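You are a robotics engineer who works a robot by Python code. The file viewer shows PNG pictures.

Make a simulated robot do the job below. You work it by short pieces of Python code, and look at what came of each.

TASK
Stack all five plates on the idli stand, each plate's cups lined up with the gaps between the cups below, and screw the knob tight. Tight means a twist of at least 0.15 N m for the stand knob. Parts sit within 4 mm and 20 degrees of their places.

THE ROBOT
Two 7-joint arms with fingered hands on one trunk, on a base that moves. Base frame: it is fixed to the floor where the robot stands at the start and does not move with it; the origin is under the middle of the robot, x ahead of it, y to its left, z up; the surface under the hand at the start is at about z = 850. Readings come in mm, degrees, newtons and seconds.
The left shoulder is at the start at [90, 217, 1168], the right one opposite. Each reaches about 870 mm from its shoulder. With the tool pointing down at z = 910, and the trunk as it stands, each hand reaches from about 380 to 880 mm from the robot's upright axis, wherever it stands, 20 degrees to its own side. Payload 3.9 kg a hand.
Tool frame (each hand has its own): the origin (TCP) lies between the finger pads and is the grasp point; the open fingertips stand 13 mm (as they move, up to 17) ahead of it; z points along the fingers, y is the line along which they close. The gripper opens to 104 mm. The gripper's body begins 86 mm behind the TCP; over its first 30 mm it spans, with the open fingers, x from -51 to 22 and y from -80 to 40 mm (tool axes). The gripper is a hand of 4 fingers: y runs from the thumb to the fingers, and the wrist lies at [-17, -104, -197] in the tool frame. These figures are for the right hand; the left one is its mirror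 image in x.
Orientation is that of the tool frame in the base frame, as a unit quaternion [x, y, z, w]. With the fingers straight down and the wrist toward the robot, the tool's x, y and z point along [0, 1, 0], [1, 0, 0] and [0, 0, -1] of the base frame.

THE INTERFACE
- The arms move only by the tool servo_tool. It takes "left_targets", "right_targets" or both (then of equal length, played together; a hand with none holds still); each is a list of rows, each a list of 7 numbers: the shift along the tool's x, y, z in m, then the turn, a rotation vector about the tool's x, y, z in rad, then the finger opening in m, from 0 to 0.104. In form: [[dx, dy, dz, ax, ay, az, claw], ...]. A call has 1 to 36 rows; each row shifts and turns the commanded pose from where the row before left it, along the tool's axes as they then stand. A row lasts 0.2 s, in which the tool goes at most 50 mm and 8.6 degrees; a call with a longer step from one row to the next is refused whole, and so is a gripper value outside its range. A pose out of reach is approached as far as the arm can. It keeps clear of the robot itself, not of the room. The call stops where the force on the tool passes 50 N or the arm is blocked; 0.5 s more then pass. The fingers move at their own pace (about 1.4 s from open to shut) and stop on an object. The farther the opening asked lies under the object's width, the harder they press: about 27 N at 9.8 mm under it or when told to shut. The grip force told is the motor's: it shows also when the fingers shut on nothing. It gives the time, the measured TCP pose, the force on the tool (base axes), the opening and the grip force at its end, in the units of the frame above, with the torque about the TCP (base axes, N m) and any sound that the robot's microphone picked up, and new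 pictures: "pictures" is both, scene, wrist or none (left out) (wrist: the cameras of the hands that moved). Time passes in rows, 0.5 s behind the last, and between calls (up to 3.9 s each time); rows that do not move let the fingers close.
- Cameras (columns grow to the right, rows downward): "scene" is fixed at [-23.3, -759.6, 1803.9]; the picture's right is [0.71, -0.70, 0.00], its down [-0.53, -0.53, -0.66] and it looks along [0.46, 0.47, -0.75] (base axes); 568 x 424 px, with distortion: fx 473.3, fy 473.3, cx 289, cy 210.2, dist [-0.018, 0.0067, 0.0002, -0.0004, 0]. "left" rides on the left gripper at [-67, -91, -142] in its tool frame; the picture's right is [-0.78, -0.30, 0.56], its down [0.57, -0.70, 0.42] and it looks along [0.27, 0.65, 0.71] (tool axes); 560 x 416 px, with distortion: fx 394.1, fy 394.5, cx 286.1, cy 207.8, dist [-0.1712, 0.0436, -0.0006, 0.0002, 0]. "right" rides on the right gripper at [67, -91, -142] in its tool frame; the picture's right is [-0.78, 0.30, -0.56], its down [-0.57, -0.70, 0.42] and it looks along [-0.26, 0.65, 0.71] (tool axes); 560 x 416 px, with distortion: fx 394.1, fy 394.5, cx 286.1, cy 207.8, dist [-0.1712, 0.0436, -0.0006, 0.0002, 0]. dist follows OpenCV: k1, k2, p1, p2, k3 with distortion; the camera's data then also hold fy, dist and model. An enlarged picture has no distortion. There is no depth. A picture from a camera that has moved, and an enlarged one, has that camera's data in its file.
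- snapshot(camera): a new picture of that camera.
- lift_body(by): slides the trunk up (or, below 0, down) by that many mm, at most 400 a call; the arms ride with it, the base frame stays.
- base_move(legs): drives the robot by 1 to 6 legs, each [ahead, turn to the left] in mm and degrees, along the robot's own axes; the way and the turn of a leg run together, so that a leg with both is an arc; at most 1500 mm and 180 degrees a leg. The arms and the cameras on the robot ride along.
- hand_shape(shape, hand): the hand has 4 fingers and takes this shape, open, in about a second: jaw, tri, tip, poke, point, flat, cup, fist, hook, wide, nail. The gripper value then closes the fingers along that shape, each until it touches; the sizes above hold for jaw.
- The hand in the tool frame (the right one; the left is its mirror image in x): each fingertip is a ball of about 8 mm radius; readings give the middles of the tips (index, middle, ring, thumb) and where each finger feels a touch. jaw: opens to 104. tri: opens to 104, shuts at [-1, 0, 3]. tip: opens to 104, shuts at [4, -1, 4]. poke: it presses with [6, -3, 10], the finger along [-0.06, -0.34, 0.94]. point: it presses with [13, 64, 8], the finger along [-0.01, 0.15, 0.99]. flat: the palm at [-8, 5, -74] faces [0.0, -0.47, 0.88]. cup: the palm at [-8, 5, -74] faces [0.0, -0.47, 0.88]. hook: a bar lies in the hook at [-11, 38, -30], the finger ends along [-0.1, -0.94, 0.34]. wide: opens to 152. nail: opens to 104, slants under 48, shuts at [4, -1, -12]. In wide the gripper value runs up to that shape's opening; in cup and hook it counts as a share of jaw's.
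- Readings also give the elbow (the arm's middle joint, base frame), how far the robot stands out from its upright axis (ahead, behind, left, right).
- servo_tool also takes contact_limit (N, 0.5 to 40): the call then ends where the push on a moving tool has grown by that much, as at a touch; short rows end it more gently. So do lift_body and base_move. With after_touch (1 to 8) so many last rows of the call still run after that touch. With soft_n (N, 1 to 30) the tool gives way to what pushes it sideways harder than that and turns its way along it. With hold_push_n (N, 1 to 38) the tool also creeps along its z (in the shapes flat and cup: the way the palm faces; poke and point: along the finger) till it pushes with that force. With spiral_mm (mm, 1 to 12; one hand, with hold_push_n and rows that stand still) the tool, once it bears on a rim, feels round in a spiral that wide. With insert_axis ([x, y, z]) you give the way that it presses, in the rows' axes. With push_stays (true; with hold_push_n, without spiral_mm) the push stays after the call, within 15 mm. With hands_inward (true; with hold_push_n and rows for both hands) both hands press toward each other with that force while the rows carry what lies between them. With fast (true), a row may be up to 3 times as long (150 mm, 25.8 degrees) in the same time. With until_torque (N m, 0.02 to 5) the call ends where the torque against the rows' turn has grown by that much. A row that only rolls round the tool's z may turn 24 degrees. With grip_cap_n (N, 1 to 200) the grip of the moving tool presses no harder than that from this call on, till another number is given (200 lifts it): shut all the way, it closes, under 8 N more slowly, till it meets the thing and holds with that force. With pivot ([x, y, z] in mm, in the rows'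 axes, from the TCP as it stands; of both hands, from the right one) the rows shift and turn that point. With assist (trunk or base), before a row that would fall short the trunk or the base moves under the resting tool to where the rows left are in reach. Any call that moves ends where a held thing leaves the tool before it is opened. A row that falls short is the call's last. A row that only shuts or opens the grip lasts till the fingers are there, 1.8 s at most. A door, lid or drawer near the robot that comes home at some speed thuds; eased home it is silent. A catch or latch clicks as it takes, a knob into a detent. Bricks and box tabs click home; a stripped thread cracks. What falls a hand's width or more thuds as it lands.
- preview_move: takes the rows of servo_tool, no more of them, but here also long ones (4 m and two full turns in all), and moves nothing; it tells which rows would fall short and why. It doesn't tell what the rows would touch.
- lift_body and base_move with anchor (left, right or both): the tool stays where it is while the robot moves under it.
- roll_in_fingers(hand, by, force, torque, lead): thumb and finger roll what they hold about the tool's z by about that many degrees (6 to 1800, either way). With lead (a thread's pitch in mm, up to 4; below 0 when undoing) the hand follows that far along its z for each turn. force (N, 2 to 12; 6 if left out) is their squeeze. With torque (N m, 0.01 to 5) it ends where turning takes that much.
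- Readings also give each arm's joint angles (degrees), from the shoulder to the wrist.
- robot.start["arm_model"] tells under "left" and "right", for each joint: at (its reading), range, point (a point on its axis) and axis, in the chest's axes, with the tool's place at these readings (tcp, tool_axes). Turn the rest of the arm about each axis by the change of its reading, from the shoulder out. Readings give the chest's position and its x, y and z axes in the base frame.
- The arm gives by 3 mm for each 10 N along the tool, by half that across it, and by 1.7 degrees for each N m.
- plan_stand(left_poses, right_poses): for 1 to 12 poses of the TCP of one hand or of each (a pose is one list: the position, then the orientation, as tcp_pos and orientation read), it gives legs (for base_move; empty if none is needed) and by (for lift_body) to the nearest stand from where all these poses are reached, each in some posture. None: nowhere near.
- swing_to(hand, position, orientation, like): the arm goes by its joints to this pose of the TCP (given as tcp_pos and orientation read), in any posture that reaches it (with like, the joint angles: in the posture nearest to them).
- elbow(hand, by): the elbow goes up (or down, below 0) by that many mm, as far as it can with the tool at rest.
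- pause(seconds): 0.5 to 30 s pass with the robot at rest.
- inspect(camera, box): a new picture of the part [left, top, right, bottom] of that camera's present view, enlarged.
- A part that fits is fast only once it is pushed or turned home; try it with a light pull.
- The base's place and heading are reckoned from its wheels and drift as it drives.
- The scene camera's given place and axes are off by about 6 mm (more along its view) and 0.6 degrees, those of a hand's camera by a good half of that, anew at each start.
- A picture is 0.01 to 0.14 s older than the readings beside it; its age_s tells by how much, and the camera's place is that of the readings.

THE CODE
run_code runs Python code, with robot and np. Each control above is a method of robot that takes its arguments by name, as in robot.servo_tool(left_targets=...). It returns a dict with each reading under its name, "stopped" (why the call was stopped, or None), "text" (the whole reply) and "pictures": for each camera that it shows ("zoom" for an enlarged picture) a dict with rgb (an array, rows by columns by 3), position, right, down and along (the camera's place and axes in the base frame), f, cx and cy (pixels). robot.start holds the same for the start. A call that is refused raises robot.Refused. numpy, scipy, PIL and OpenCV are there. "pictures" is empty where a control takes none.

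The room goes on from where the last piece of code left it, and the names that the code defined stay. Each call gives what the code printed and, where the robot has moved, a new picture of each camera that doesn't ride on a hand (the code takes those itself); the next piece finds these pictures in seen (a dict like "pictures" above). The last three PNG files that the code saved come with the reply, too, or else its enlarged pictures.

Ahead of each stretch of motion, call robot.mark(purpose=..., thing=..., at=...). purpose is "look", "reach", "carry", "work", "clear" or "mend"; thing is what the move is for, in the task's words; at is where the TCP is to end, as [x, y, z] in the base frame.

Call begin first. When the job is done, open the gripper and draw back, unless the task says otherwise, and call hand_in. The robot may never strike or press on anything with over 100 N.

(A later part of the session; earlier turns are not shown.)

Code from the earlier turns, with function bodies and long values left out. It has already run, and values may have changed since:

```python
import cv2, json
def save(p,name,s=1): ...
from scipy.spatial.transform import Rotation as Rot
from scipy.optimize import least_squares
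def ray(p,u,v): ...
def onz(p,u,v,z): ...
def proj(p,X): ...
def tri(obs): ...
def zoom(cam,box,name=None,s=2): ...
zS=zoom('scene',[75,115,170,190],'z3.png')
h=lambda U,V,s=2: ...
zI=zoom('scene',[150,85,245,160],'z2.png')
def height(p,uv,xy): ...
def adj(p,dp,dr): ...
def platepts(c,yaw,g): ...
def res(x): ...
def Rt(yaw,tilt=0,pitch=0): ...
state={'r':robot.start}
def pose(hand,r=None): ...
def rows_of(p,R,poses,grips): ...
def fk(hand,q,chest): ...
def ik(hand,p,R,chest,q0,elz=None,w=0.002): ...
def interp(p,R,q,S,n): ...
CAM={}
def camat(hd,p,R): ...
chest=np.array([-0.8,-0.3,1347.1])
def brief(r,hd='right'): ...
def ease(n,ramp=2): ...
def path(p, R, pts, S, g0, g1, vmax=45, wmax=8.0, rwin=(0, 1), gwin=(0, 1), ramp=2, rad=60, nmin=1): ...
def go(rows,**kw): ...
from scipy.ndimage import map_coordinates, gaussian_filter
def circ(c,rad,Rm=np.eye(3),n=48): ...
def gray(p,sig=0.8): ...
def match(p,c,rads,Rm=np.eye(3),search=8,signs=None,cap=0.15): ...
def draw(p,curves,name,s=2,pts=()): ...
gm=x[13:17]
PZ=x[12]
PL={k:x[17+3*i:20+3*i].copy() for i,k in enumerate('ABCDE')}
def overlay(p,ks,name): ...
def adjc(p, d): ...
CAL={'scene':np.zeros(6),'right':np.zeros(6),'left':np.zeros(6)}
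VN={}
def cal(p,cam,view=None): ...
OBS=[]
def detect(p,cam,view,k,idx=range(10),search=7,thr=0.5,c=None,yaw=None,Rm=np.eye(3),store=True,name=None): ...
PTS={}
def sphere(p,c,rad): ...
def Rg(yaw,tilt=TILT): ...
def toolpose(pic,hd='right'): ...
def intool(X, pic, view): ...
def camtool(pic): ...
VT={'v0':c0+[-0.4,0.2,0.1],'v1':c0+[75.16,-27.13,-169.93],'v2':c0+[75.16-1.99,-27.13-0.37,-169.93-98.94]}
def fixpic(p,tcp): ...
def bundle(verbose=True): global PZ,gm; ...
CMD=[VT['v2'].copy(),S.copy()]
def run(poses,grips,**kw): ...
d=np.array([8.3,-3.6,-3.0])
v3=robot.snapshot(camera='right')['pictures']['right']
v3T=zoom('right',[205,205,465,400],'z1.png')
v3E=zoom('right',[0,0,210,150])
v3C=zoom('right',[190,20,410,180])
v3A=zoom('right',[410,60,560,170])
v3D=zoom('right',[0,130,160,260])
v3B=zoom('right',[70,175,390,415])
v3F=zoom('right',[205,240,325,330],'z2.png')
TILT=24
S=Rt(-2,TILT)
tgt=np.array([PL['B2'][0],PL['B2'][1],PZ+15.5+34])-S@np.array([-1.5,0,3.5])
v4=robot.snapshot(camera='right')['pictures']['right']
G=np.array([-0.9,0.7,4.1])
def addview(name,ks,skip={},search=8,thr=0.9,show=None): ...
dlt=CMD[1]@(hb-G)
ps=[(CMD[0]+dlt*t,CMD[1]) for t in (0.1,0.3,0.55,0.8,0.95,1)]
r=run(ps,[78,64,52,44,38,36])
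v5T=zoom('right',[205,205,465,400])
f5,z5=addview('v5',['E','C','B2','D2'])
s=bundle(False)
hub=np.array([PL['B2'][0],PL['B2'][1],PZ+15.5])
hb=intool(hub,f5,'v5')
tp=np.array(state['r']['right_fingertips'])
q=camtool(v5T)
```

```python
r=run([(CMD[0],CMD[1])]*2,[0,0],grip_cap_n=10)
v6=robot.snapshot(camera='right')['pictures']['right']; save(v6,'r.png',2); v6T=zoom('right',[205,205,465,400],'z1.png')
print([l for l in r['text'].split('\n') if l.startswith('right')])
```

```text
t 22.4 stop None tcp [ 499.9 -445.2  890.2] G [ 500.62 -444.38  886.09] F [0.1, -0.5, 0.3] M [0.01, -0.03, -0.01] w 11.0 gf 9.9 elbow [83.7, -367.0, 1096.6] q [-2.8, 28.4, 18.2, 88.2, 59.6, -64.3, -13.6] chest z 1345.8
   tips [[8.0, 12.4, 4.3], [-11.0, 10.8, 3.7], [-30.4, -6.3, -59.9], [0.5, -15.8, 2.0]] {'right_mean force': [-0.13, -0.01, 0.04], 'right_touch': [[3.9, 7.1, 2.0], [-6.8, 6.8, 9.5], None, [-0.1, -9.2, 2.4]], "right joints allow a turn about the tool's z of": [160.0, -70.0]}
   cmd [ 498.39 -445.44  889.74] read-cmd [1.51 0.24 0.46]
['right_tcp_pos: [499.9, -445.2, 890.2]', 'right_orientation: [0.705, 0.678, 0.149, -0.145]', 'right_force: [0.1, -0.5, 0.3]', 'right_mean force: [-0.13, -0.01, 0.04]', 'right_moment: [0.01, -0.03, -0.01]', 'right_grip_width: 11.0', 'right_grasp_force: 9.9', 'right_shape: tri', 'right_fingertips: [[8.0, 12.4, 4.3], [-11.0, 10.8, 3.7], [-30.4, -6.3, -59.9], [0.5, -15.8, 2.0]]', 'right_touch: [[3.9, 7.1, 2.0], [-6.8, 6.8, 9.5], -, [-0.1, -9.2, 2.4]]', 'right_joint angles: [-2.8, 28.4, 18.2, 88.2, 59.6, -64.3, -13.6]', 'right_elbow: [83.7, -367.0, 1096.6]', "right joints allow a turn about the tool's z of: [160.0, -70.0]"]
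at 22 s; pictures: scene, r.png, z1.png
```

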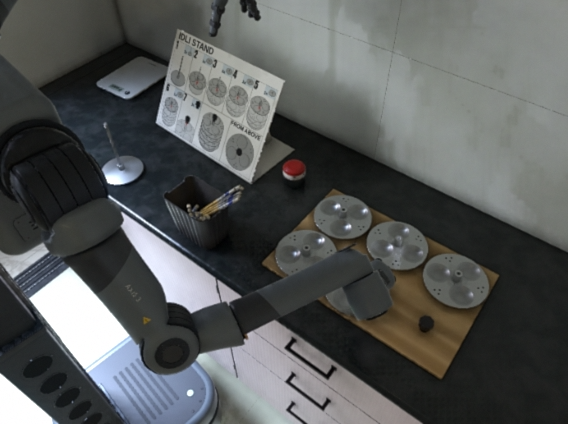

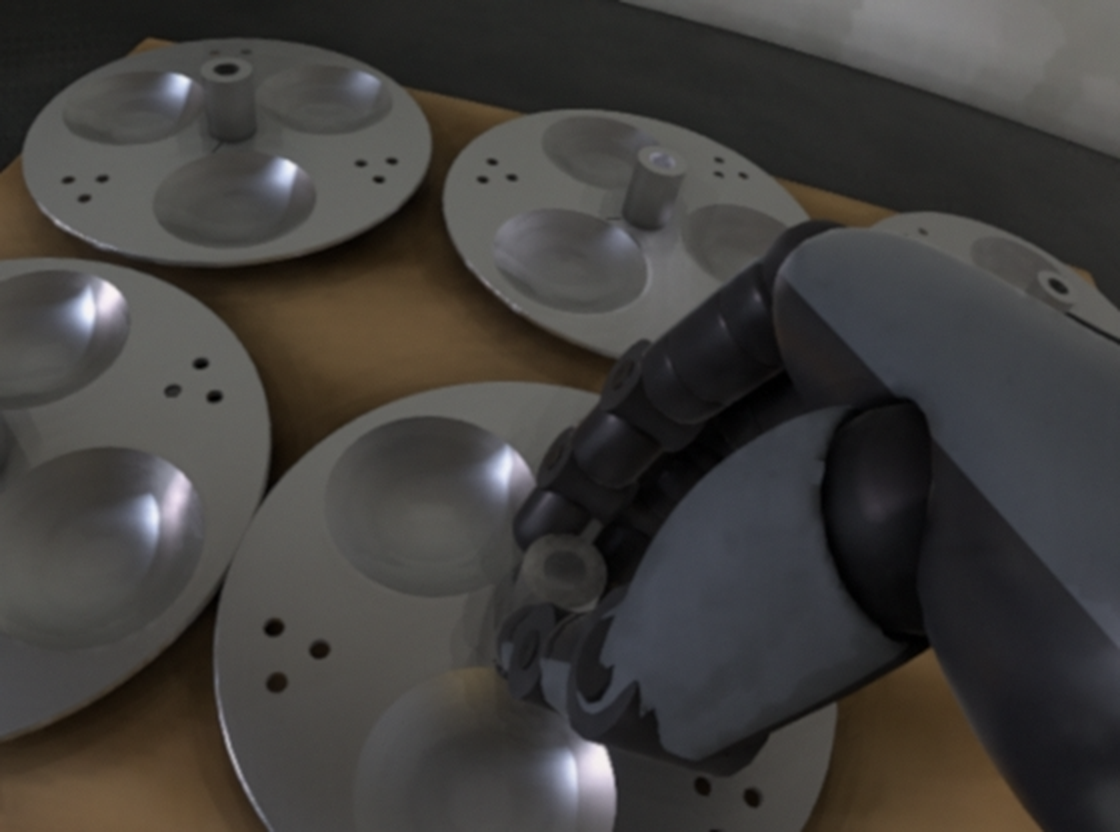

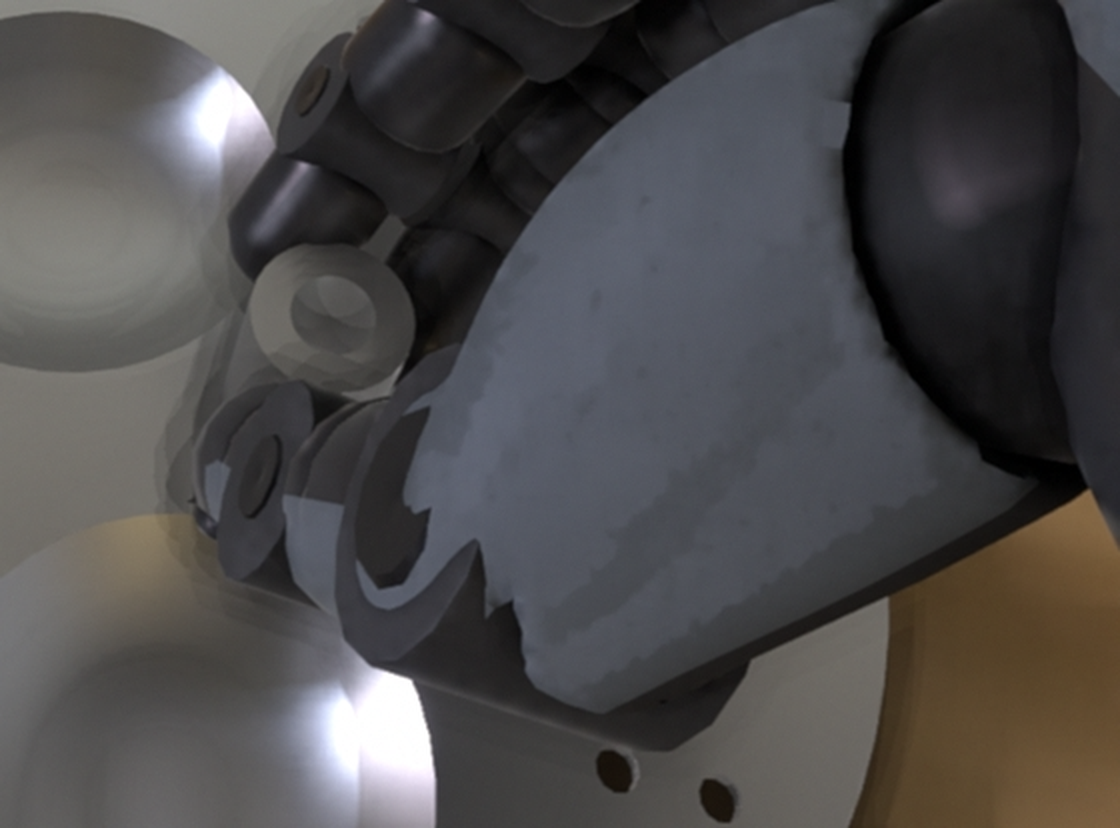

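```python
def edgefit(pics,x0,curves,Rb,iters=(6,3,2),minE=0.03,prior=None,mask=None):
    # rigid fit of circles to image edges. x=[pos(3),rotvec(3, about the axes of Rb)]; curves: (centre,radius,n,sign,weight)
    x=np.array(x0,float)
    def world(x,P): return x[:3]+P@(Rb@Rot.from_rotvec(np.radians(x[3:6])).as_matrix()).T
    for sr in iters:
        M=[]
        for q in pics:
            g=gray(q); H,W=g.shape
            for c,rad,n,sg,w in curves:
                P=circ(np.array(c,float),rad,n=n); u=proj(q,world(x,P)); t=np.roll(u,-1,0)-np.roll(u,1,0); nn=np.stack([t[:,1],-t[:,0]],1); nn/=np.linalg.norm(nn,axis=1)[:,None]
                if np.mean(np.sum(nn*(u-u.mean(0)),1))<0: nn=-nn
                ok=(u[:,0]>sr+2)&(u[:,0]<W-sr-3)&(u[:,1]>sr+2)&(u[:,1]<H-sr-3)
                if mask is not None: ok&=mask(q,u)
                if not ok.any(): continue
                P,u,nn=P[ok],u[ok],nn[ok]; s=np.arange(-sr-1,sr+1.01,0.25); pts=u[:,None]+nn[:,None]*s[None,:,None]
                v=map_coordinates(g,[pts[...,1],pts[...,0]],order=1); e=(v[:,8:]-v[:,:-8]); e=np.abs(e) if sg==0 else e*sg; s2=s[4:-4]
                i=e.argmax(1); good=(e.max(1)>minE)&(i>0)&(i<len(s2)-1)
                M.append((q,P[good],(u+nn*s2[i][:,None])[good],nn[good],w))
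        def res(y):
            r=[np.sum((proj(q,world(y,P))-u)*nn,1)*w for q,P,u,nn,w in M if len(P)]
            return np.concatenate(r+([(y-np.array(x0))/prior] if prior is not None else []))
        s=least_squares(res,x,loss='cauchy',f_scale=0.7); x=s.x
    return x,s,M,world
RH=[]
def handmask(q,u):
    # hidden by the hand in the right camera's full picture
    poly=np.array([[254,262],[272,222],[312,172],[385,125],[410,105],[470,115],[560,165],[560,416],[480,416],[462,335],[420,358],[378,392],[335,386],[290,374],[248,352],[244,320],[260,298],[296,304],[307,284],[300,266],[280,262],[262,276]],np.float32)
    X=np.stack([(u[:,0]-q['cx'])/q['f'],(u[:,1]-q['cy'])/q['f']],1); c=CAM['right']; r2=(X**2).sum(1); X=X*(1+c['dist'][0]*r2+c['dist'][1]*r2**2)[:,None]
    U=X*c['f']+[c['cx'],c['cy']]; return np.array([cv2.pointPolygonTest(poly,(float(a),float(b)),False)<0 for a,b in U])
def inhand(yaw,name='z1.png',x0=None,pics=None):
    # plate pose in a level frame fixed to the tool (x ahead, y left, z up at tool yaw 0); yaw: the plate's yaw less the tool's
    zs=pics or [zoom('right',[95,175,415,415]),zoom('right',[240,250,320,310]),zoom('right',[100,280,200,360]),zoom('right',[300,340,440,416])]
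    L=Rt(0,TILT); qs=[]
    for z in zs:
        q=camtool(z); q['position']=L@q['position']
        for k in('right','down','along'): q[k]=L@q[k]
        qs.append(q)
    P=platepts(np.zeros(3),0,gm); x=np.r_[L@G-[0,0,15.5],0,0,yaw] if x0 is None else np.array(x0,float)
    # coarse: holes and hub by template
    Rm=Rot.from_rotvec(np.radians(x[3:])).as_matrix(); ob=[]
    for j in range(10):
        X=x[:3]+Rm@P[j]; u=proj(qs[0],X)
        if not(8<u[0,0]<552 and 8<u[0,1]<408) or not(j==0 or handmask(qs[0],u)[0]): continue
        uv,s,d,U=match(qs[0],X,[2.3],Rm,14,[1],cap=0.12) if j else match(qs[0],X,[9.0,4.6],Rm,14,[0,0],cap=0.04)
        if s>(0.9 if j else 0.55): ob.append((j,uv))
    f=lambda y:np.r_[np.ravel([proj(qs[0],y[:3]+Rot.from_rotvec(np.radians(y[3:])).as_matrix()@P[j])[0]-uv for j,uv in ob]),(y-x)/[3,3,3,4,4,6]]
    x=least_squares(f,x,loss='cauchy').x
    curves=[(P[j],2.3,24,1,1) for j in range(1,10)]+[(P[0],9.0,72,0,0.7),(P[0],4.6,48,0,0.7),((0,0,0),RIM,300,0,0.4)]
    x,s,M,world=edgefit(qs,x,curves,np.eye(3),mask=handmask)
    Rm=Rot.from_rotvec(np.radians(x[3:])).as_matrix(); n=Rm[:,2]; yw=np.degrees(np.arctan2(Rm[1,0],Rm[0,0]))
    print('in hand: centre',x[:3],'bore mouth',x[:3]-2*n,'lean(deg; ahead,left)',np.degrees(n[:2]),'yaw %.1f'%yw,'n',len(ob),len(s.fun),'med %.2f'%np.median(np.abs(s.fun)))
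    if name: draw(qs[0],[proj(qs[0],world(x,circ(np.array(c,float),rad,n=n_*2))) for c,rad,n_,_,_ in curves],name)
    return dict(x=x,c=L.T@x[:3],R=L.T@Rm,yaw=yw,pics=zs)
RIM=75.0
ih=inhand(1.0)
# rod from the scene camera, corrected
q=cal(zS,'scene'); c=onz(q,*h(557,600),866); print('stand',c,height(q,h(373,93),c[:2]),height(q,h(543,553),c[:2]))
ROD=np.array([c[0],c[1],1028.])
for off in [(30,-260,1125),(20,-200,1110),(10,-150,1095),(5,-110,1085),(0,-80,1080)]:
    S=Rt(35,TILT); t=np.array([ROD[0]+off[0],ROD[1]+off[1],off[2]]); cm=camat('right',t,S); pc=t+S@ih['c']; o=[]
    for z in (1028,882,860):
        X=np.r_[ROD[:2],z]; k=(pc[2]-cm['position'][2])/(z-cm['position'][2]); Y=cm['position']+k*(X-cm['position']); o.append((proj(cm,X)[0].round(0),round(np.linalg.norm(Y-pc))))
    print(off,o)
```

```text
in hand: centre [ -0.83   0.92 -18.65] bore mouth [ -0.86   0.92 -20.65] lean(deg; ahead,left) [ 0.85 -0.06] yaw 1.8 n 6 542 med 0.28
stand [323.64 291.7  866.  ] [ 324.46  291.43 1028.93] [324.39 291.46 882.15]
(30, -260, 1125) [(array([ 73., 129.]), 170), (array([ 98., 223.]), 102), (array([101., 233.]), 97)]
(20, -200, 1110) [(array([104., 154.]), 138), (array([125., 249.]), 81), (array([127., 260.]), 77)]
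(10, -150, 1095) [(array([138., 177.]), 109), (array([152., 273.]), 63), (array([153., 283.]), 60)]
(5, -110, 1085) [(array([168., 203.]), 83), (array([174., 297.]), 49), (array([175., 307.]), 49)]
(0, -80, 1080) [(array([196., 227.]), 60), (array([194., 317.]), 40), (array([194., 326.]), 41)]
at 22 s; pictures: z1.png
```

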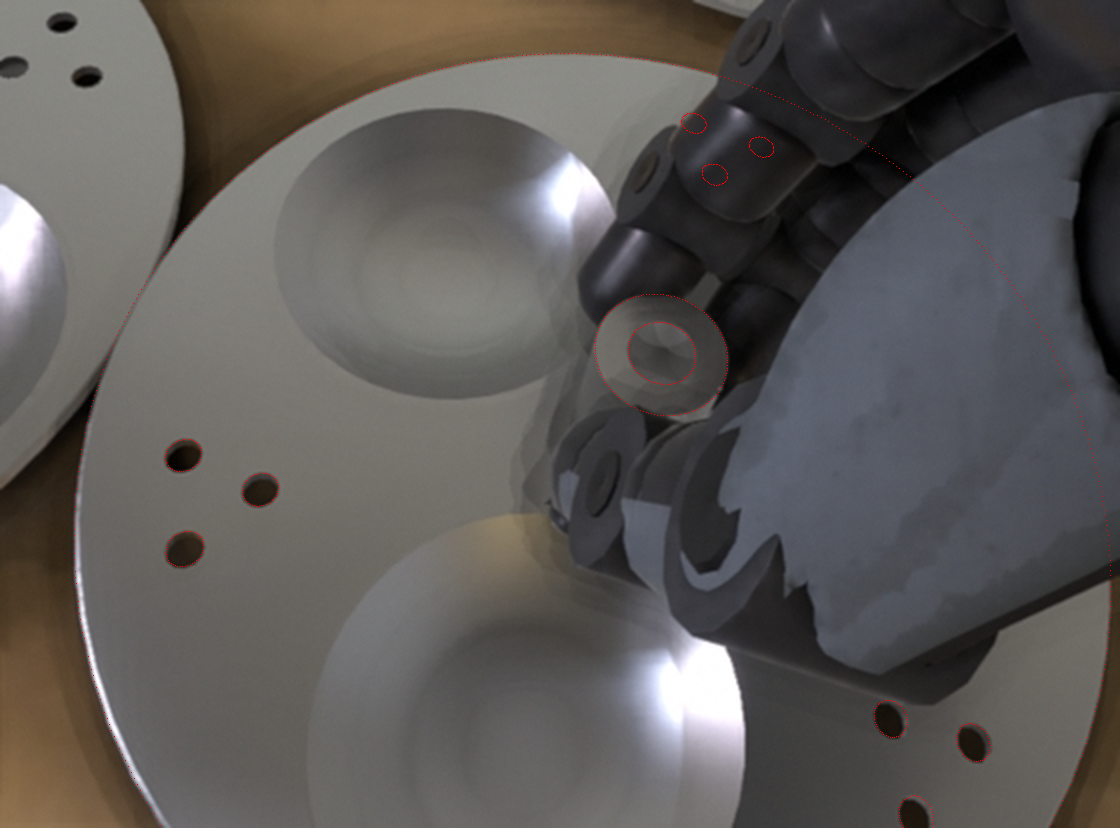

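```python
robot.mark(purpose='carry',thing='first plate',at=[324,291,900])
r=run([(CMD[0]+[0,-0.5*k,z],CMD[1]) for k,z in enumerate((4,12,24,34,40),1)],[0]*5)
ih=inhand(1.8)
```

```text
t 23.7 stop None tcp [ 498.  -448.4  930.7] G [ 498.72 -447.58  926.59] F [-0.5, 0.5, -0.6] M [-0.02, 0.01, 0.0] w 10.3 gf 10.4 elbow [76.3, -375.2, 1098.3] q [-3.9, 30.1, 19.7, 94.1, 59.7, -68.2, -9.0] chest z 1345.8
   tips [[8.0, 12.4, 4.3], [-11.5, 9.8, 3.7], [-30.1, -5.0, -64.5], [0.5, -15.8, 2.0]] {'right_touch': [[5.4, 6.9, 2.9], [-7.2, 6.8, 8.0], None, [0.1, -7.8, 1.7]], "right joints allow a turn about the tool's z of": [170.0, -80.0]}
   cmd [ 498.39 -447.94  929.74] read-cmd [-0.39 -0.46  0.96]
in hand: centre [ -1.36   1.81 -18.71] bore mouth [ -1.48   1.94 -20.7 ] lean(deg; ahead,left) [ 3.58 -3.56] yaw 2.8 n 4 544 med 0.30
at 24 s; pictures: scene, z1.png
```

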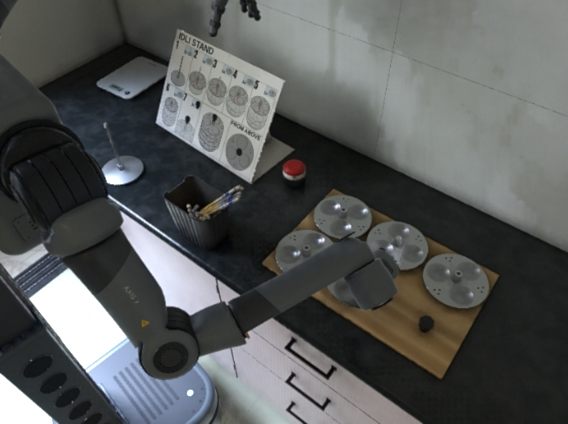

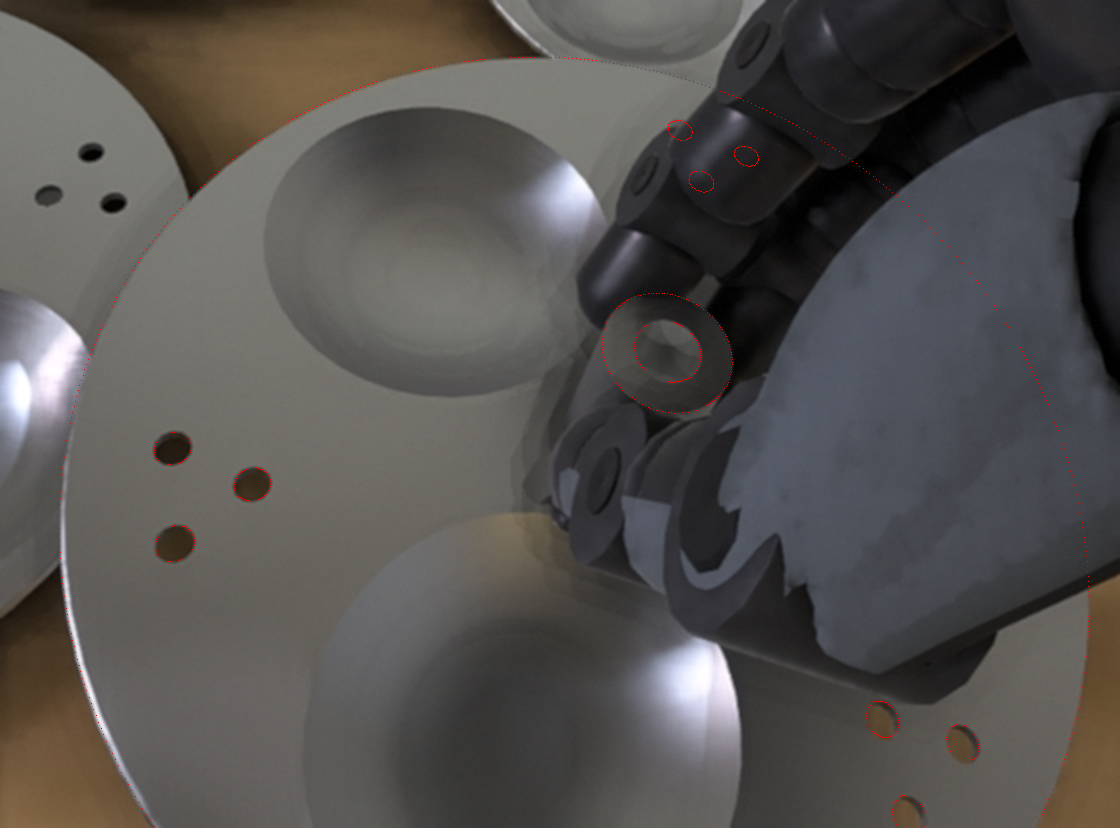

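```python
ih=inhand(2.8,name=None,x0=ih['x']); print(robot.snapshot(camera='scene')['text'])
S=Rt(35,TILT); W1=np.array([ROD[0]+25,ROD[1]-215,1112.])
rows,ps=path(CMD[0],CMD[1],[[515,-400,1090],[510,-170,1125],W1],S,0,0,rwin=(0.15,1),rad=110,ramp=3)
print(len(rows),robot.preview_move(right_targets=rows)['text'])
q=np.array(state['r']['right_joint angles'])
for a,b in ps:
    q,e,pts=ik('right',a,b,chest,q); print(a.round(0),pts[3].round(0),pts[5].round(0),q.round(0))
```

```text
in hand: centre [ -1.38   1.82 -18.7 ] bore mouth [ -1.5    1.94 -20.69] lean(deg; ahead,left) [ 3.59 -3.56] yaw 2.8 n 4 542 med 0.30
taken
18 every row is in reach
right fingertips at the last pose, as now bent (base frame): [[354.0, 90.0, 1113.0], [362.0, 75.0, 1105.0], [376.0, 30.0, 1159.0], [336.0, 68.0, 1111.0]]
[ 499. -445.  940.] [  77. -378. 1102.] [ 392. -536. 1113.] [ -4.  30.  20.  96.  60. -69.  -8.]
[ 502. -438.  962.] [  77. -380. 1103.] [ 394. -530. 1134.] [ -4.  31.  20.  99.  59. -71.  -5.]
[ 505. -429.  993.] [  78. -384. 1105.] [ 397. -520. 1166.] [ -4.  32.  20. 103.  58. -74.  -0.]
[ 509. -410. 1033.] [  84. -389. 1109.] [ 402. -503. 1206.] [ -3.  33.  20. 109.  58. -78.   5.]
[ 512. -381. 1067.] [  93. -393. 1112.] [ 410. -480. 1240.] [ -1.  34.  19. 114.  59. -82.   9.]
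[ 513. -344. 1091.] [ 103. -392. 1113.] [ 416. -448. 1264.] [  1.  34.  17. 118.  59. -84.  13.]
[ 513. -302. 1104.] [ 112. -387. 1111.] [ 422. -410. 1277.] [  3.  33.  13. 122.  58. -86.  16.]
[ 511. -258. 1111.] [ 121. -381. 1108.] [ 426. -371. 1284.] [  4.  32.   8. 125.  55. -86.  19.]
[ 506. -214. 1116.] [ 129. -373. 1105.] [ 426. -331. 1289.] [  6.  31.   3. 128.  53. -87.  22.]
[ 495. -171. 1120.] [ 135. -364. 1101.] [ 421. -292. 1292.] [  7.  30.  -3. 131.  50. -87.  25.]
[ 479. -130. 1121.] [ 138. -356. 1097.] [ 411. -254. 1294.] [  7.  29.  -8. 134.  47. -88.  28.]
[ 458.  -91. 1121.] [ 138. -347. 1093.] [ 396. -218. 1293.] [  8.  27. -15. 137.  44. -88.  31.]
[ 434.  -53. 1119.] [ 138. -338. 1089.] [ 379. -184. 1292.] [  8.  26. -21. 140.  40. -88.  33.]
[ 409.  -16. 1117.] [ 140. -328. 1085.] [ 361. -149. 1290.] [  8.  25. -29. 141.  36. -88.  36.]
[ 385.   21. 1115.] [ 145. -316. 1082.] [ 344. -114. 1288.] [ 10.  23. -36. 142.  31. -88.  38.]
[ 367.   49. 1113.] [ 150. -304. 1079.] [ 331.  -88. 1286.] [ 11.  21. -42. 142.  27. -88.  40.]
[ 355.   67. 1112.] [ 153. -296. 1078.] [ 322.  -70. 1285.] [ 12.  19. -46. 141.  25. -88.  41.]
[ 349.   77. 1112.] [ 155. -291. 1077.] [ 318.  -61. 1285.] [ 12.  19. -48. 141.  24. -88.  42.]
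at 24 s; pictures: scene, 095_zoom.png, 096_zoom.png, 097_zoom.png
```

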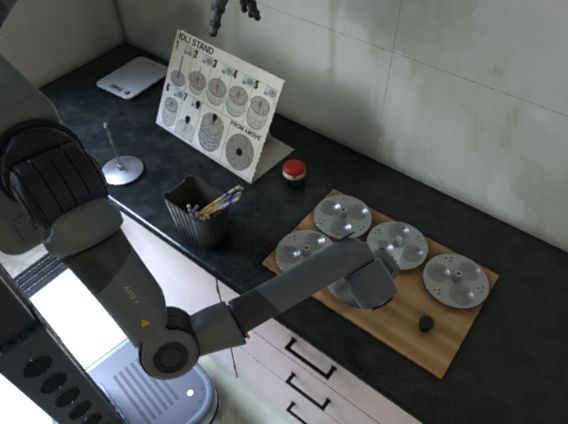

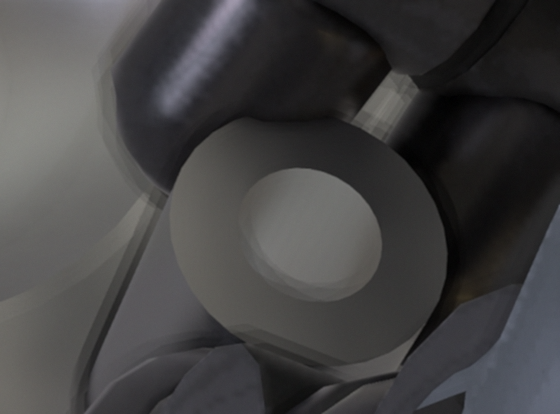

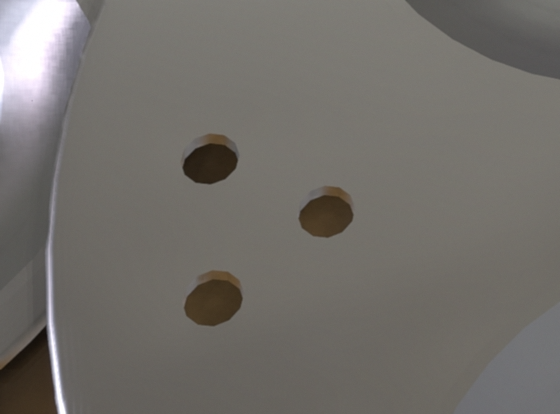

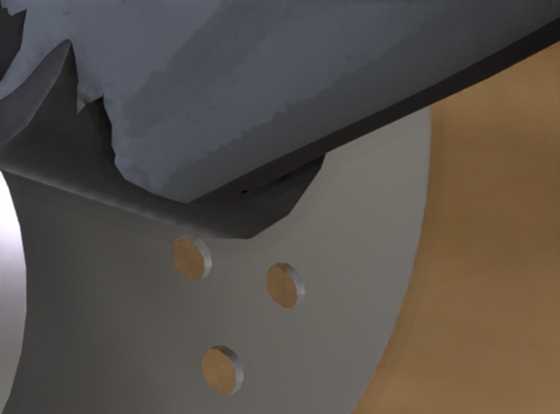

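```python
S=Rt(35,TILT); W1=np.array([362,100,1105.])
rows,ps=path(CMD[0],CMD[1],[[520,-400,1090],[525,-170,1125],[460,10,1115],W1],S,0,0,rwin=(0.15,1),rad=110,ramp=3)
r=run(ps,[0]*len(ps))
w1=robot.snapshot(camera='right')['pictures']['right']; save(w1,'r.png',2)
uv=proj(cal(w1,'right'),[ROD,np.r_[ROD[:2],860]]); print(uv)
w1R=zoom('right',[uv[0,0]-45,uv[0,1]-30,uv[0,0]+45,uv[0,1]+37],'z2.png')
ih=inhand(2.8,x0=ih['x'])
```

```text
t 28.0 stop None tcp [ 362.6   98.3 1106.5] G [ 362.68   99.39 1102.39] F [-0.5, 0.7, -1.8] M [-0.02, 0.0, 0.0] w 10.5 gf 10.4 elbow [173.1, -278.0, 1081.4] q [15.6, 16.4, -48.9, 135.9, 23.9, -86.6, 42.8] chest z 1347.3
   tips [[8.3, 10.9, 4.1], [-10.9, 9.9, 2.9], [-30.0, -4.4, -63.7], [1.5, -15.1, 1.6]] {'right_touch': [[5.5, 6.3, 2.4], [-7.4, 6.9, 9.0], None, [-0.5, -9.6, 2.7]], "right joints allow a turn about the tool's z of": [40.0, -130.0]}
   cmd [ 362.  100. 1105.] read-cmd [ 0.6 -1.7  1.5]
[[ 76.91 162.65]
 [109.94 269.39]]
in hand: centre [ -2.07   2.34 -18.44] bore mouth [ -2.24   2.52 -20.43] lean(deg; ahead,left) [ 4.99 -5.05] yaw 0.8 n 5 506 med 0.30
at 28 s; pictures: scene, r.png, z2.png, z1.png
```

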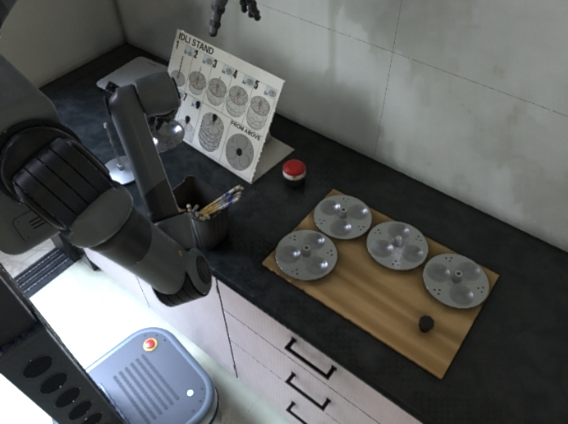

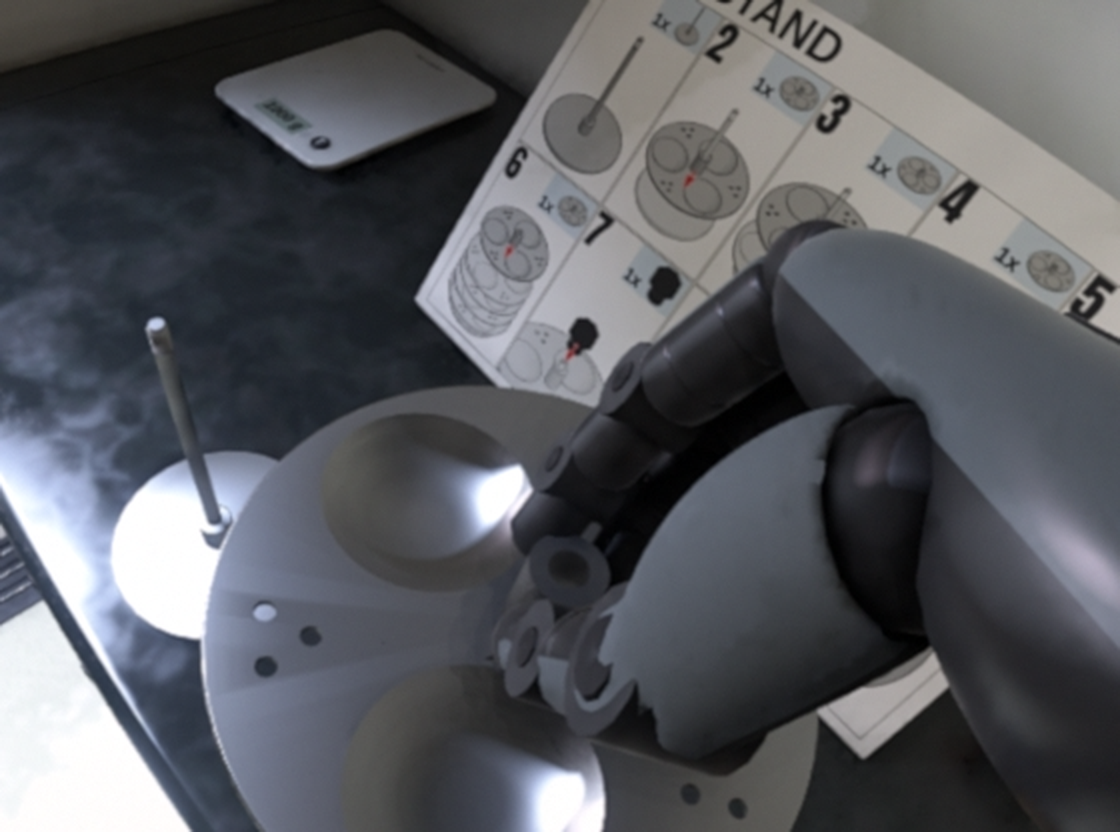

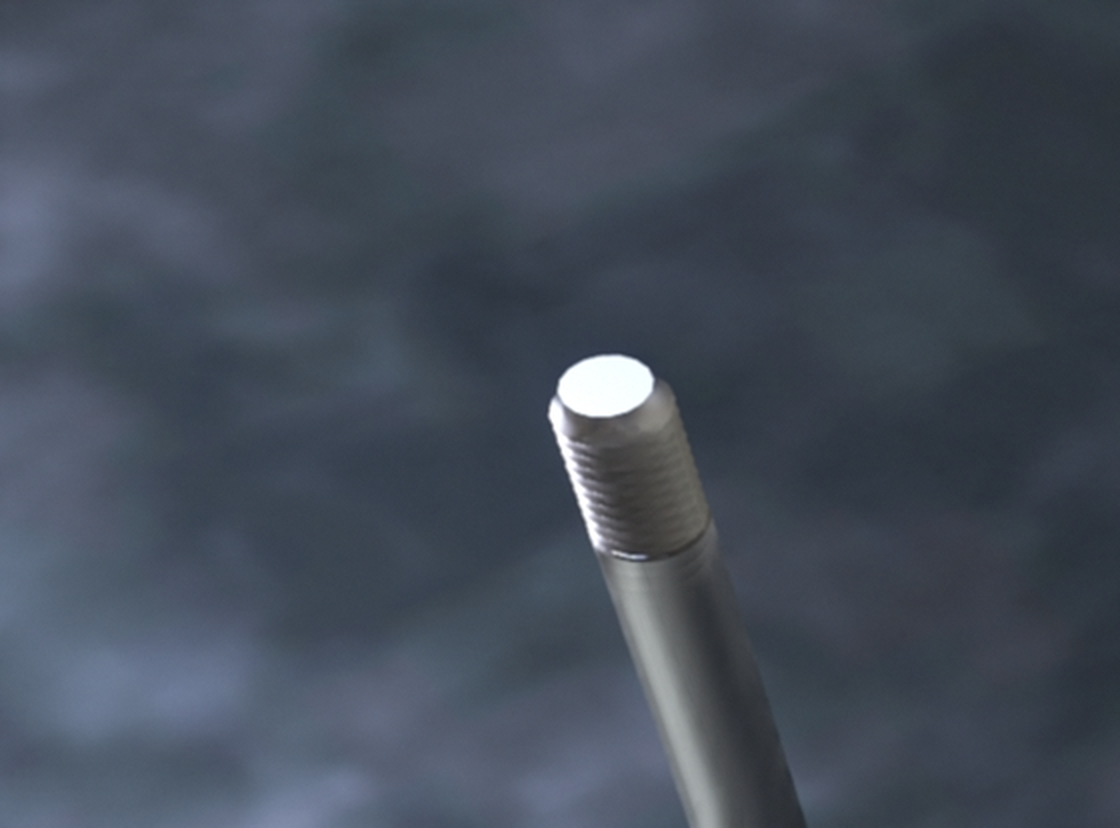

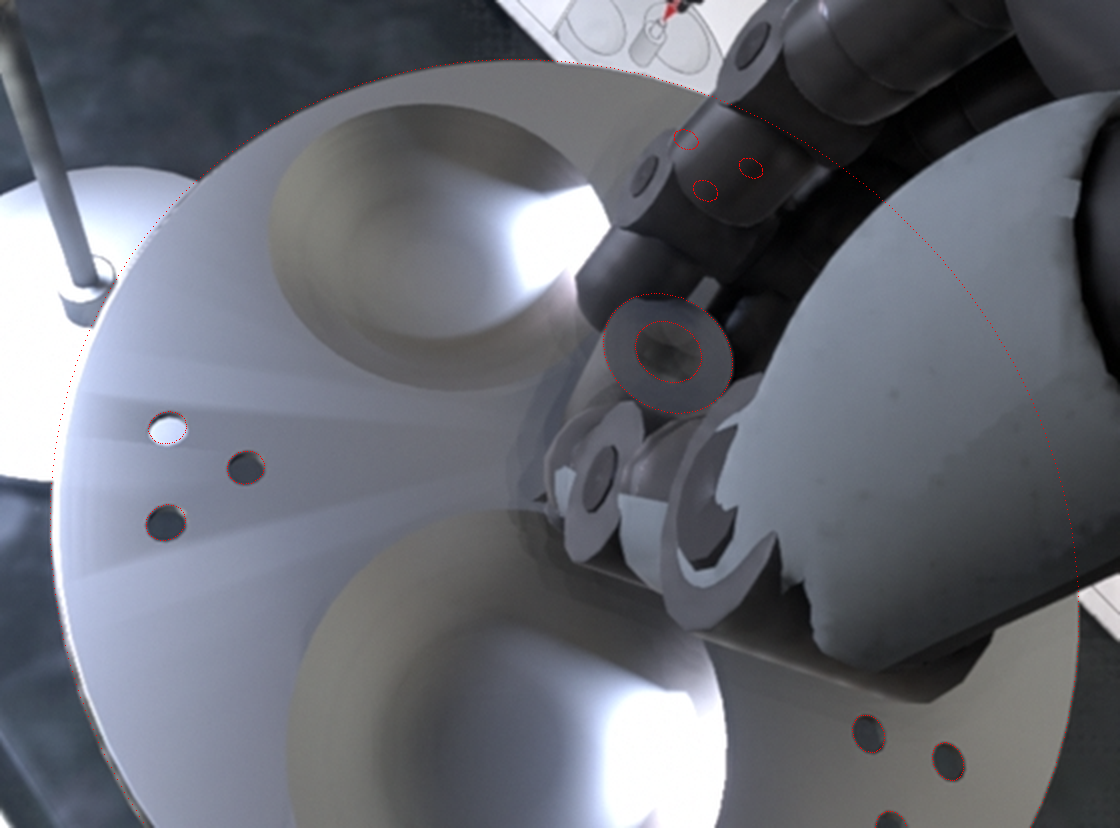

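```python
VT['w1']=(toolpose(w1)[0]+pose('right')[0]+CMD[0])/3
w1S=zoom('right',[40,215,175,330],'z1.png'); w1C=zoom('right',[195,0,445,200],'z2.png'); w1K=zoom('right',[95,0,265,100]); w1C2=zoom('right',[400,30,560,170]); w1C3=zoom('right',[395,310,495,390])
for p_ in (w1,w1R,w1S,w1C,w1K,w1C2,w1C3): fixpic(p_,VT['w1'])
sP=zoom('scene',[125,95,215,165],'z3.png')
sC=[zoom('scene',b) for b in ([160,25,255,100],[205,55,300,130],[195,110,290,185],[88,45,178,112])]
```

```text
at 28 s; pictures: z1.png, z2.png, z3.png
```

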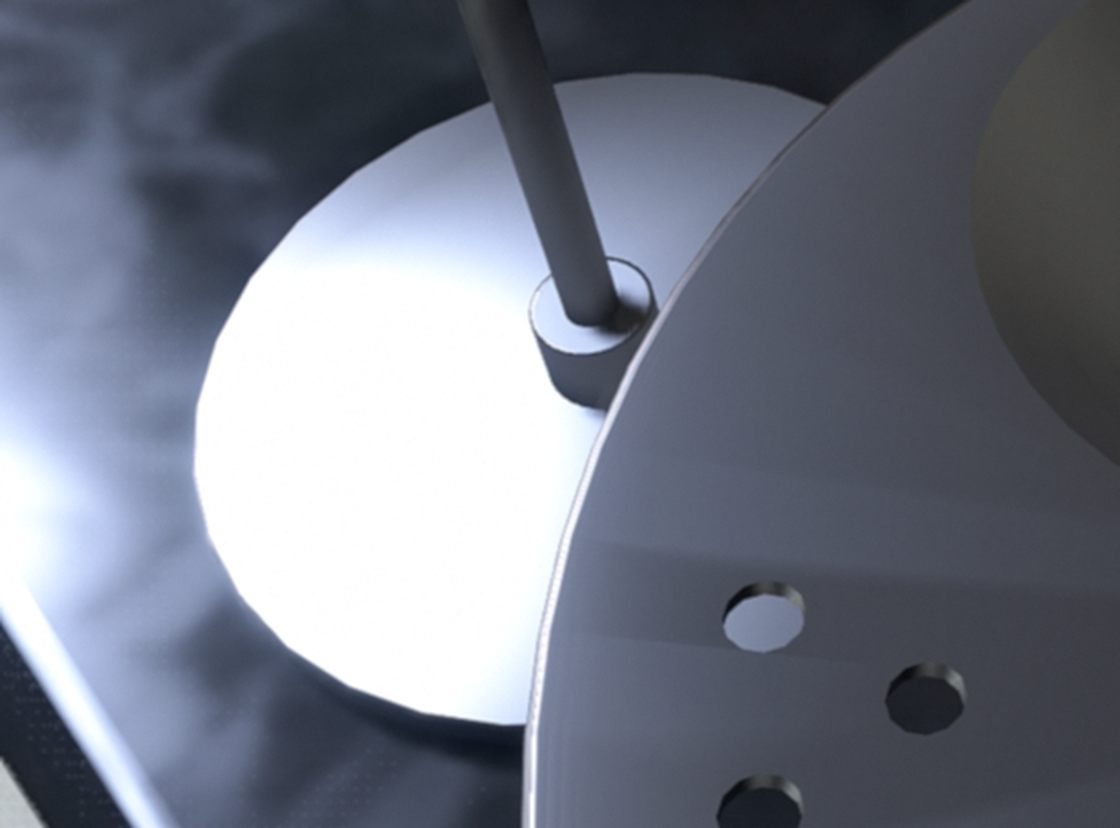

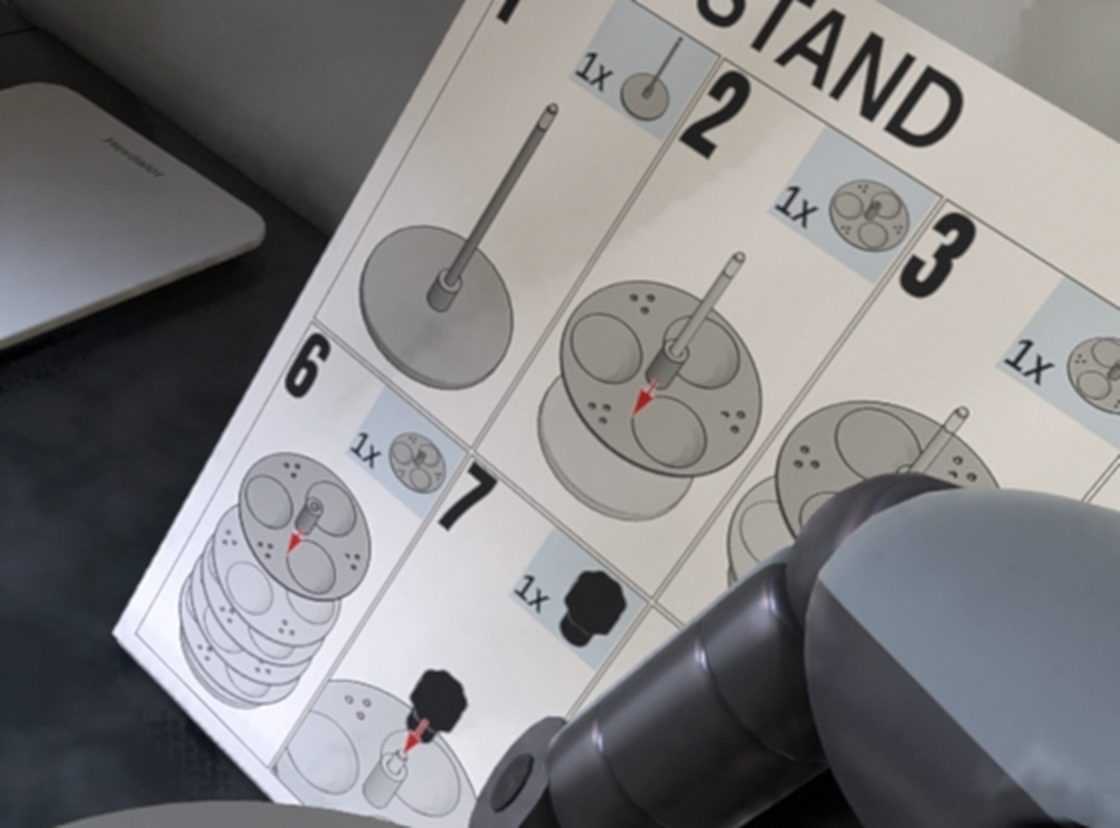

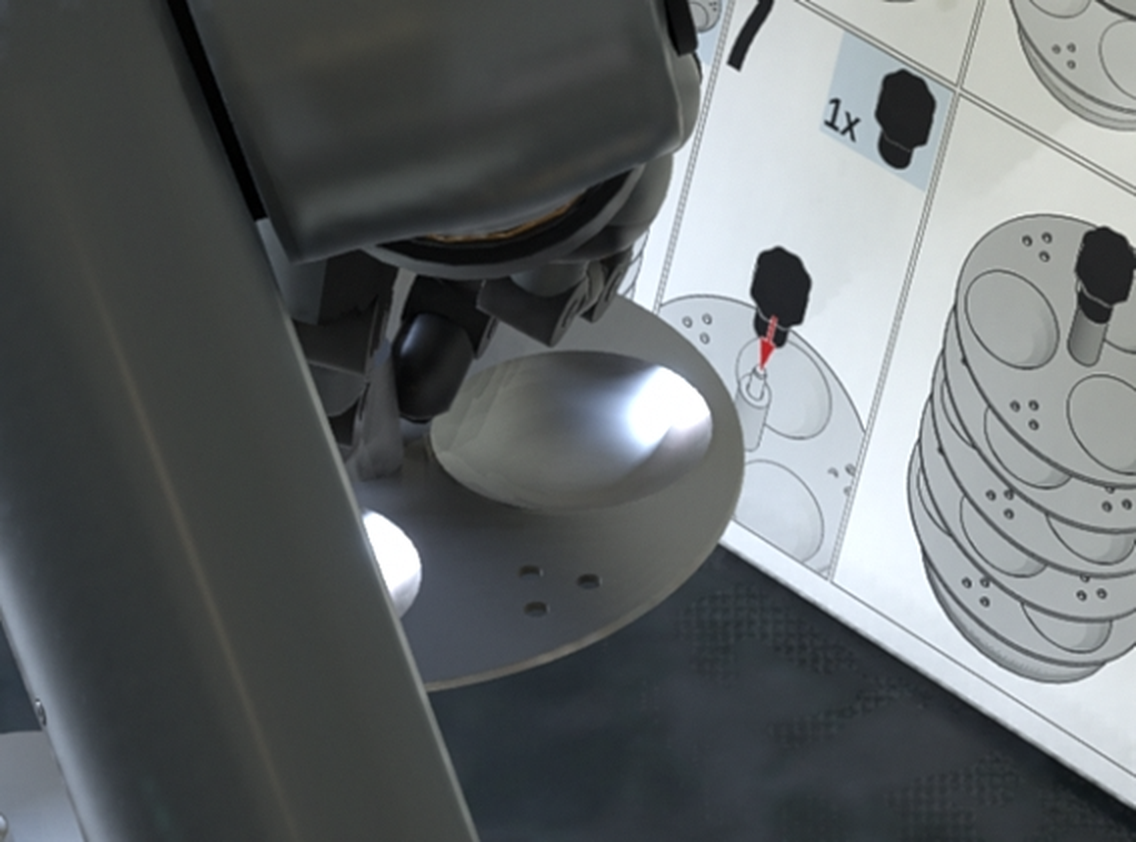

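```python
qa=cal(zI,'scene'); qb=cal(w1C,'right')
cp=[tri([(qa,*h(*a)),(qb,*h(*b))]) for a,b in [((129,415),(138,634)),((422,76),(472,452)),((623,197),(653,603))]]; print(cp)
far=onz(qa,*h(750,840),cp[0][0][2]-7)
ex=onz(qa,*h(750,840),852)-onz(qa,*h(105,430),852); ex/=np.linalg.norm(ex)
ey=(cp[1][0]+cp[2][0])/2-cp[0][0]; ey-=ex*(ey@ex); ey/=np.linalg.norm(ey); CO=cp[0][0]; print(ex,ey)
def patch(q,X,e1,e2,half,res):
    a=np.arange(-half,half+1)*res; A,B=np.meshgrid(a,a); P=X+A.reshape(-1,1)*e1+B.reshape(-1,1)*e2; u=proj(q,P); H,W=q['rgb'].shape[:2]
    if u.min()<1 or u[:,0].max()>W-2 or u[:,1].max()>H-2: return None
    return map_coordinates(gray(q,0.6),u[:,::-1].T,order=1).reshape(A.shape).astype(np.float32)
def pmatch(qr,qt,X,e1,e2,half=24,sr=16,res=0.4):
    a=patch(qr,X,e1,e2,half,res); b=patch(qt,X,e1,e2,half+sr,res)
    if a is None or b is None: return None
    a=gaussian_filter(a,1);b=gaussian_filter(b,1)
    gy,gx=np.gradient(a); ev=np.linalg.eigvalsh([[np.mean(gx*gx),np.mean(gx*gy)],[np.mean(gx*gy),np.mean(gy*gy)]])
    c=cv2.matchTemplate(b,a,cv2.TM_CCOEFF_NORMED); i,j=np.unravel_index(c.argmax(),c.shape)
    if not(0<i<2*sr and 0<j<2*sr): return None
    sub=lambda l,m,r:0.5*(l-r)/(l-2*m+r)
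    return X+(j+sub(*c[i,j-1:j+2])-sr)*res*e1+(i+sub(*c[i-1:i+2,j])-sr)*res*e2,c[i,j],np.sqrt(max(ev[0],0))
CARD={}
grid=[(a,b) for a in np.arange(20,400,38) for b in np.arange(20,290,36)]
def cardobs(view,pics,thr=0.9,sr=16):
    n=0
    for a,b in grid:
        key='c%d_%d'%(a,b); X=PTS.get(key,CO+ex*a+ey*b); best=None
        for ps_ in ([CARD[key]] if key in CARD else [zI]+sC[:3]):
            qr=cal(ps_,'scene'); ps_['_g0.6']=gray(ps_,0.6); qr['_g0.6']=ps_['_g0.6']
            for pt in pics:
                gray(pt,0.6); qt=cal(pt,'right',view); m=pmatch(qr,qt,X,ex,ey,sr=sr)
                if m and m[1]>thr and m[2]>0.012 and (best is None or m[1]>best[0]): best=(m[1],ps_,proj(qr,X)[0],pt,proj(qt,m[0])[0],m[0]-X)
        if best:
            if key not in CARD: CARD[key]=best[1]; PTS[key]=X; OBS.append(('s','scene',best[1],key,None,best[2],0.4)); uv=best[4]
            else:
                # keep to the scene ray first stored
                o=[o for o in OBS if o[3]==key and o[1]=='scene'][0]; qr=cal(o[2],'scene'); oo,dd=ray(qr,*o[5]); nn=np.cross(ex,ey); X0=oo+dd*((X-oo)@nn)/(dd@nn)
                uv=proj(cal(best[3],'right',view),X0+best[5])[0]
            OBS.append((view,'right',best[3],key,None,uv,0.4)); n+=1
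    print(view,'card points',n)
cardobs('w1',[w1C,w1C2,w1C3])
PTS['tip']=ROD.copy(); PTS['collar']=np.r_[ROD[:2],882]
OBS+=[('s','scene',zS,'tip',None,np.array(h(373,93)),0.5),('w1','right',w1R,'tip',None,np.array(h(606,385)),0.5),('s','scene',zS,'collar',None,np.array(h(543,553)),0.7),('w1','right',w1S,'collar',None,np.array(h(592,305)),0.7)]
import time; t0=time.time(); s=bundle(False); print(time.time()-t0,'rms',np.sqrt(np.mean(s.fun**2)),np.sort(np.abs(s.fun))[-8:]); print(CAL,PZ,VN['w1'],PTS['tip'],PTS['collar'])
C=np.array([PTS[k] for k in CARD]); m=C.mean(0); U,Sv,Vt=np.linalg.svd(C-m); print('plane',Vt[2],((C-m)@Vt[2]).round(1))
# the held plate in the scene camera
Pw=VT['w1']+(ih['c']+platepts(np.zeros(3),0,gm)[7:10]@ih['R'].T)@CMD[1].T
print(proj(cal(sP,'scene'),Pw)*2+0.5,[(530,571),(589,581),(536,608)])
```

```text
[(array([521.14, 398.3 , 864.88]), [0.54, 0.54]), (array([596.71, 330.01, 974.3 ]), [1.19, 1.19]), (array([601.65, 247.79, 975.49]), [0.62, 0.62])]
[ 0.09 -1.    0.  ] [0.52 0.05 0.85]
w1 card points 20
32.837332010269165 rms 0.5121805133701348 [1.62 1.71 1.81 1.87 1.92 1.94 2.53 2.9 ]
{'scene': array([ 1.98, -3.43, -0.01, -0.09, -0.33, -0.04]), 'right': array([ 1.53, -2.19,  7.25, -0.21,  0.01, -0.2 ]), 'left': array([0., 0., 0., 0., 0., 0.])} 871.3831732002818 [ 0.14 -0.2  -0.02  0.05  0.01  0.  ] [ 324.99  295.46 1025.58] [324.48 293.27 879.92]
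plane [-0.86 -0.08  0.5 ] [ 0.4  0.4 -0.2 -0.1 -0.2 -0.2  0.1 -0.3  0.2 -0.1 -0.   0.1 -0.5  0.   0.1 -0.1 -0.1  0.2  0.1  0.2]
[[529.64 572.28]
 [588.8  580.88]
 [536.   608.41]] [(530, 571), (589, 581), (536, 608)]
at 28 s; pictures: none, as the robot has not moved
```

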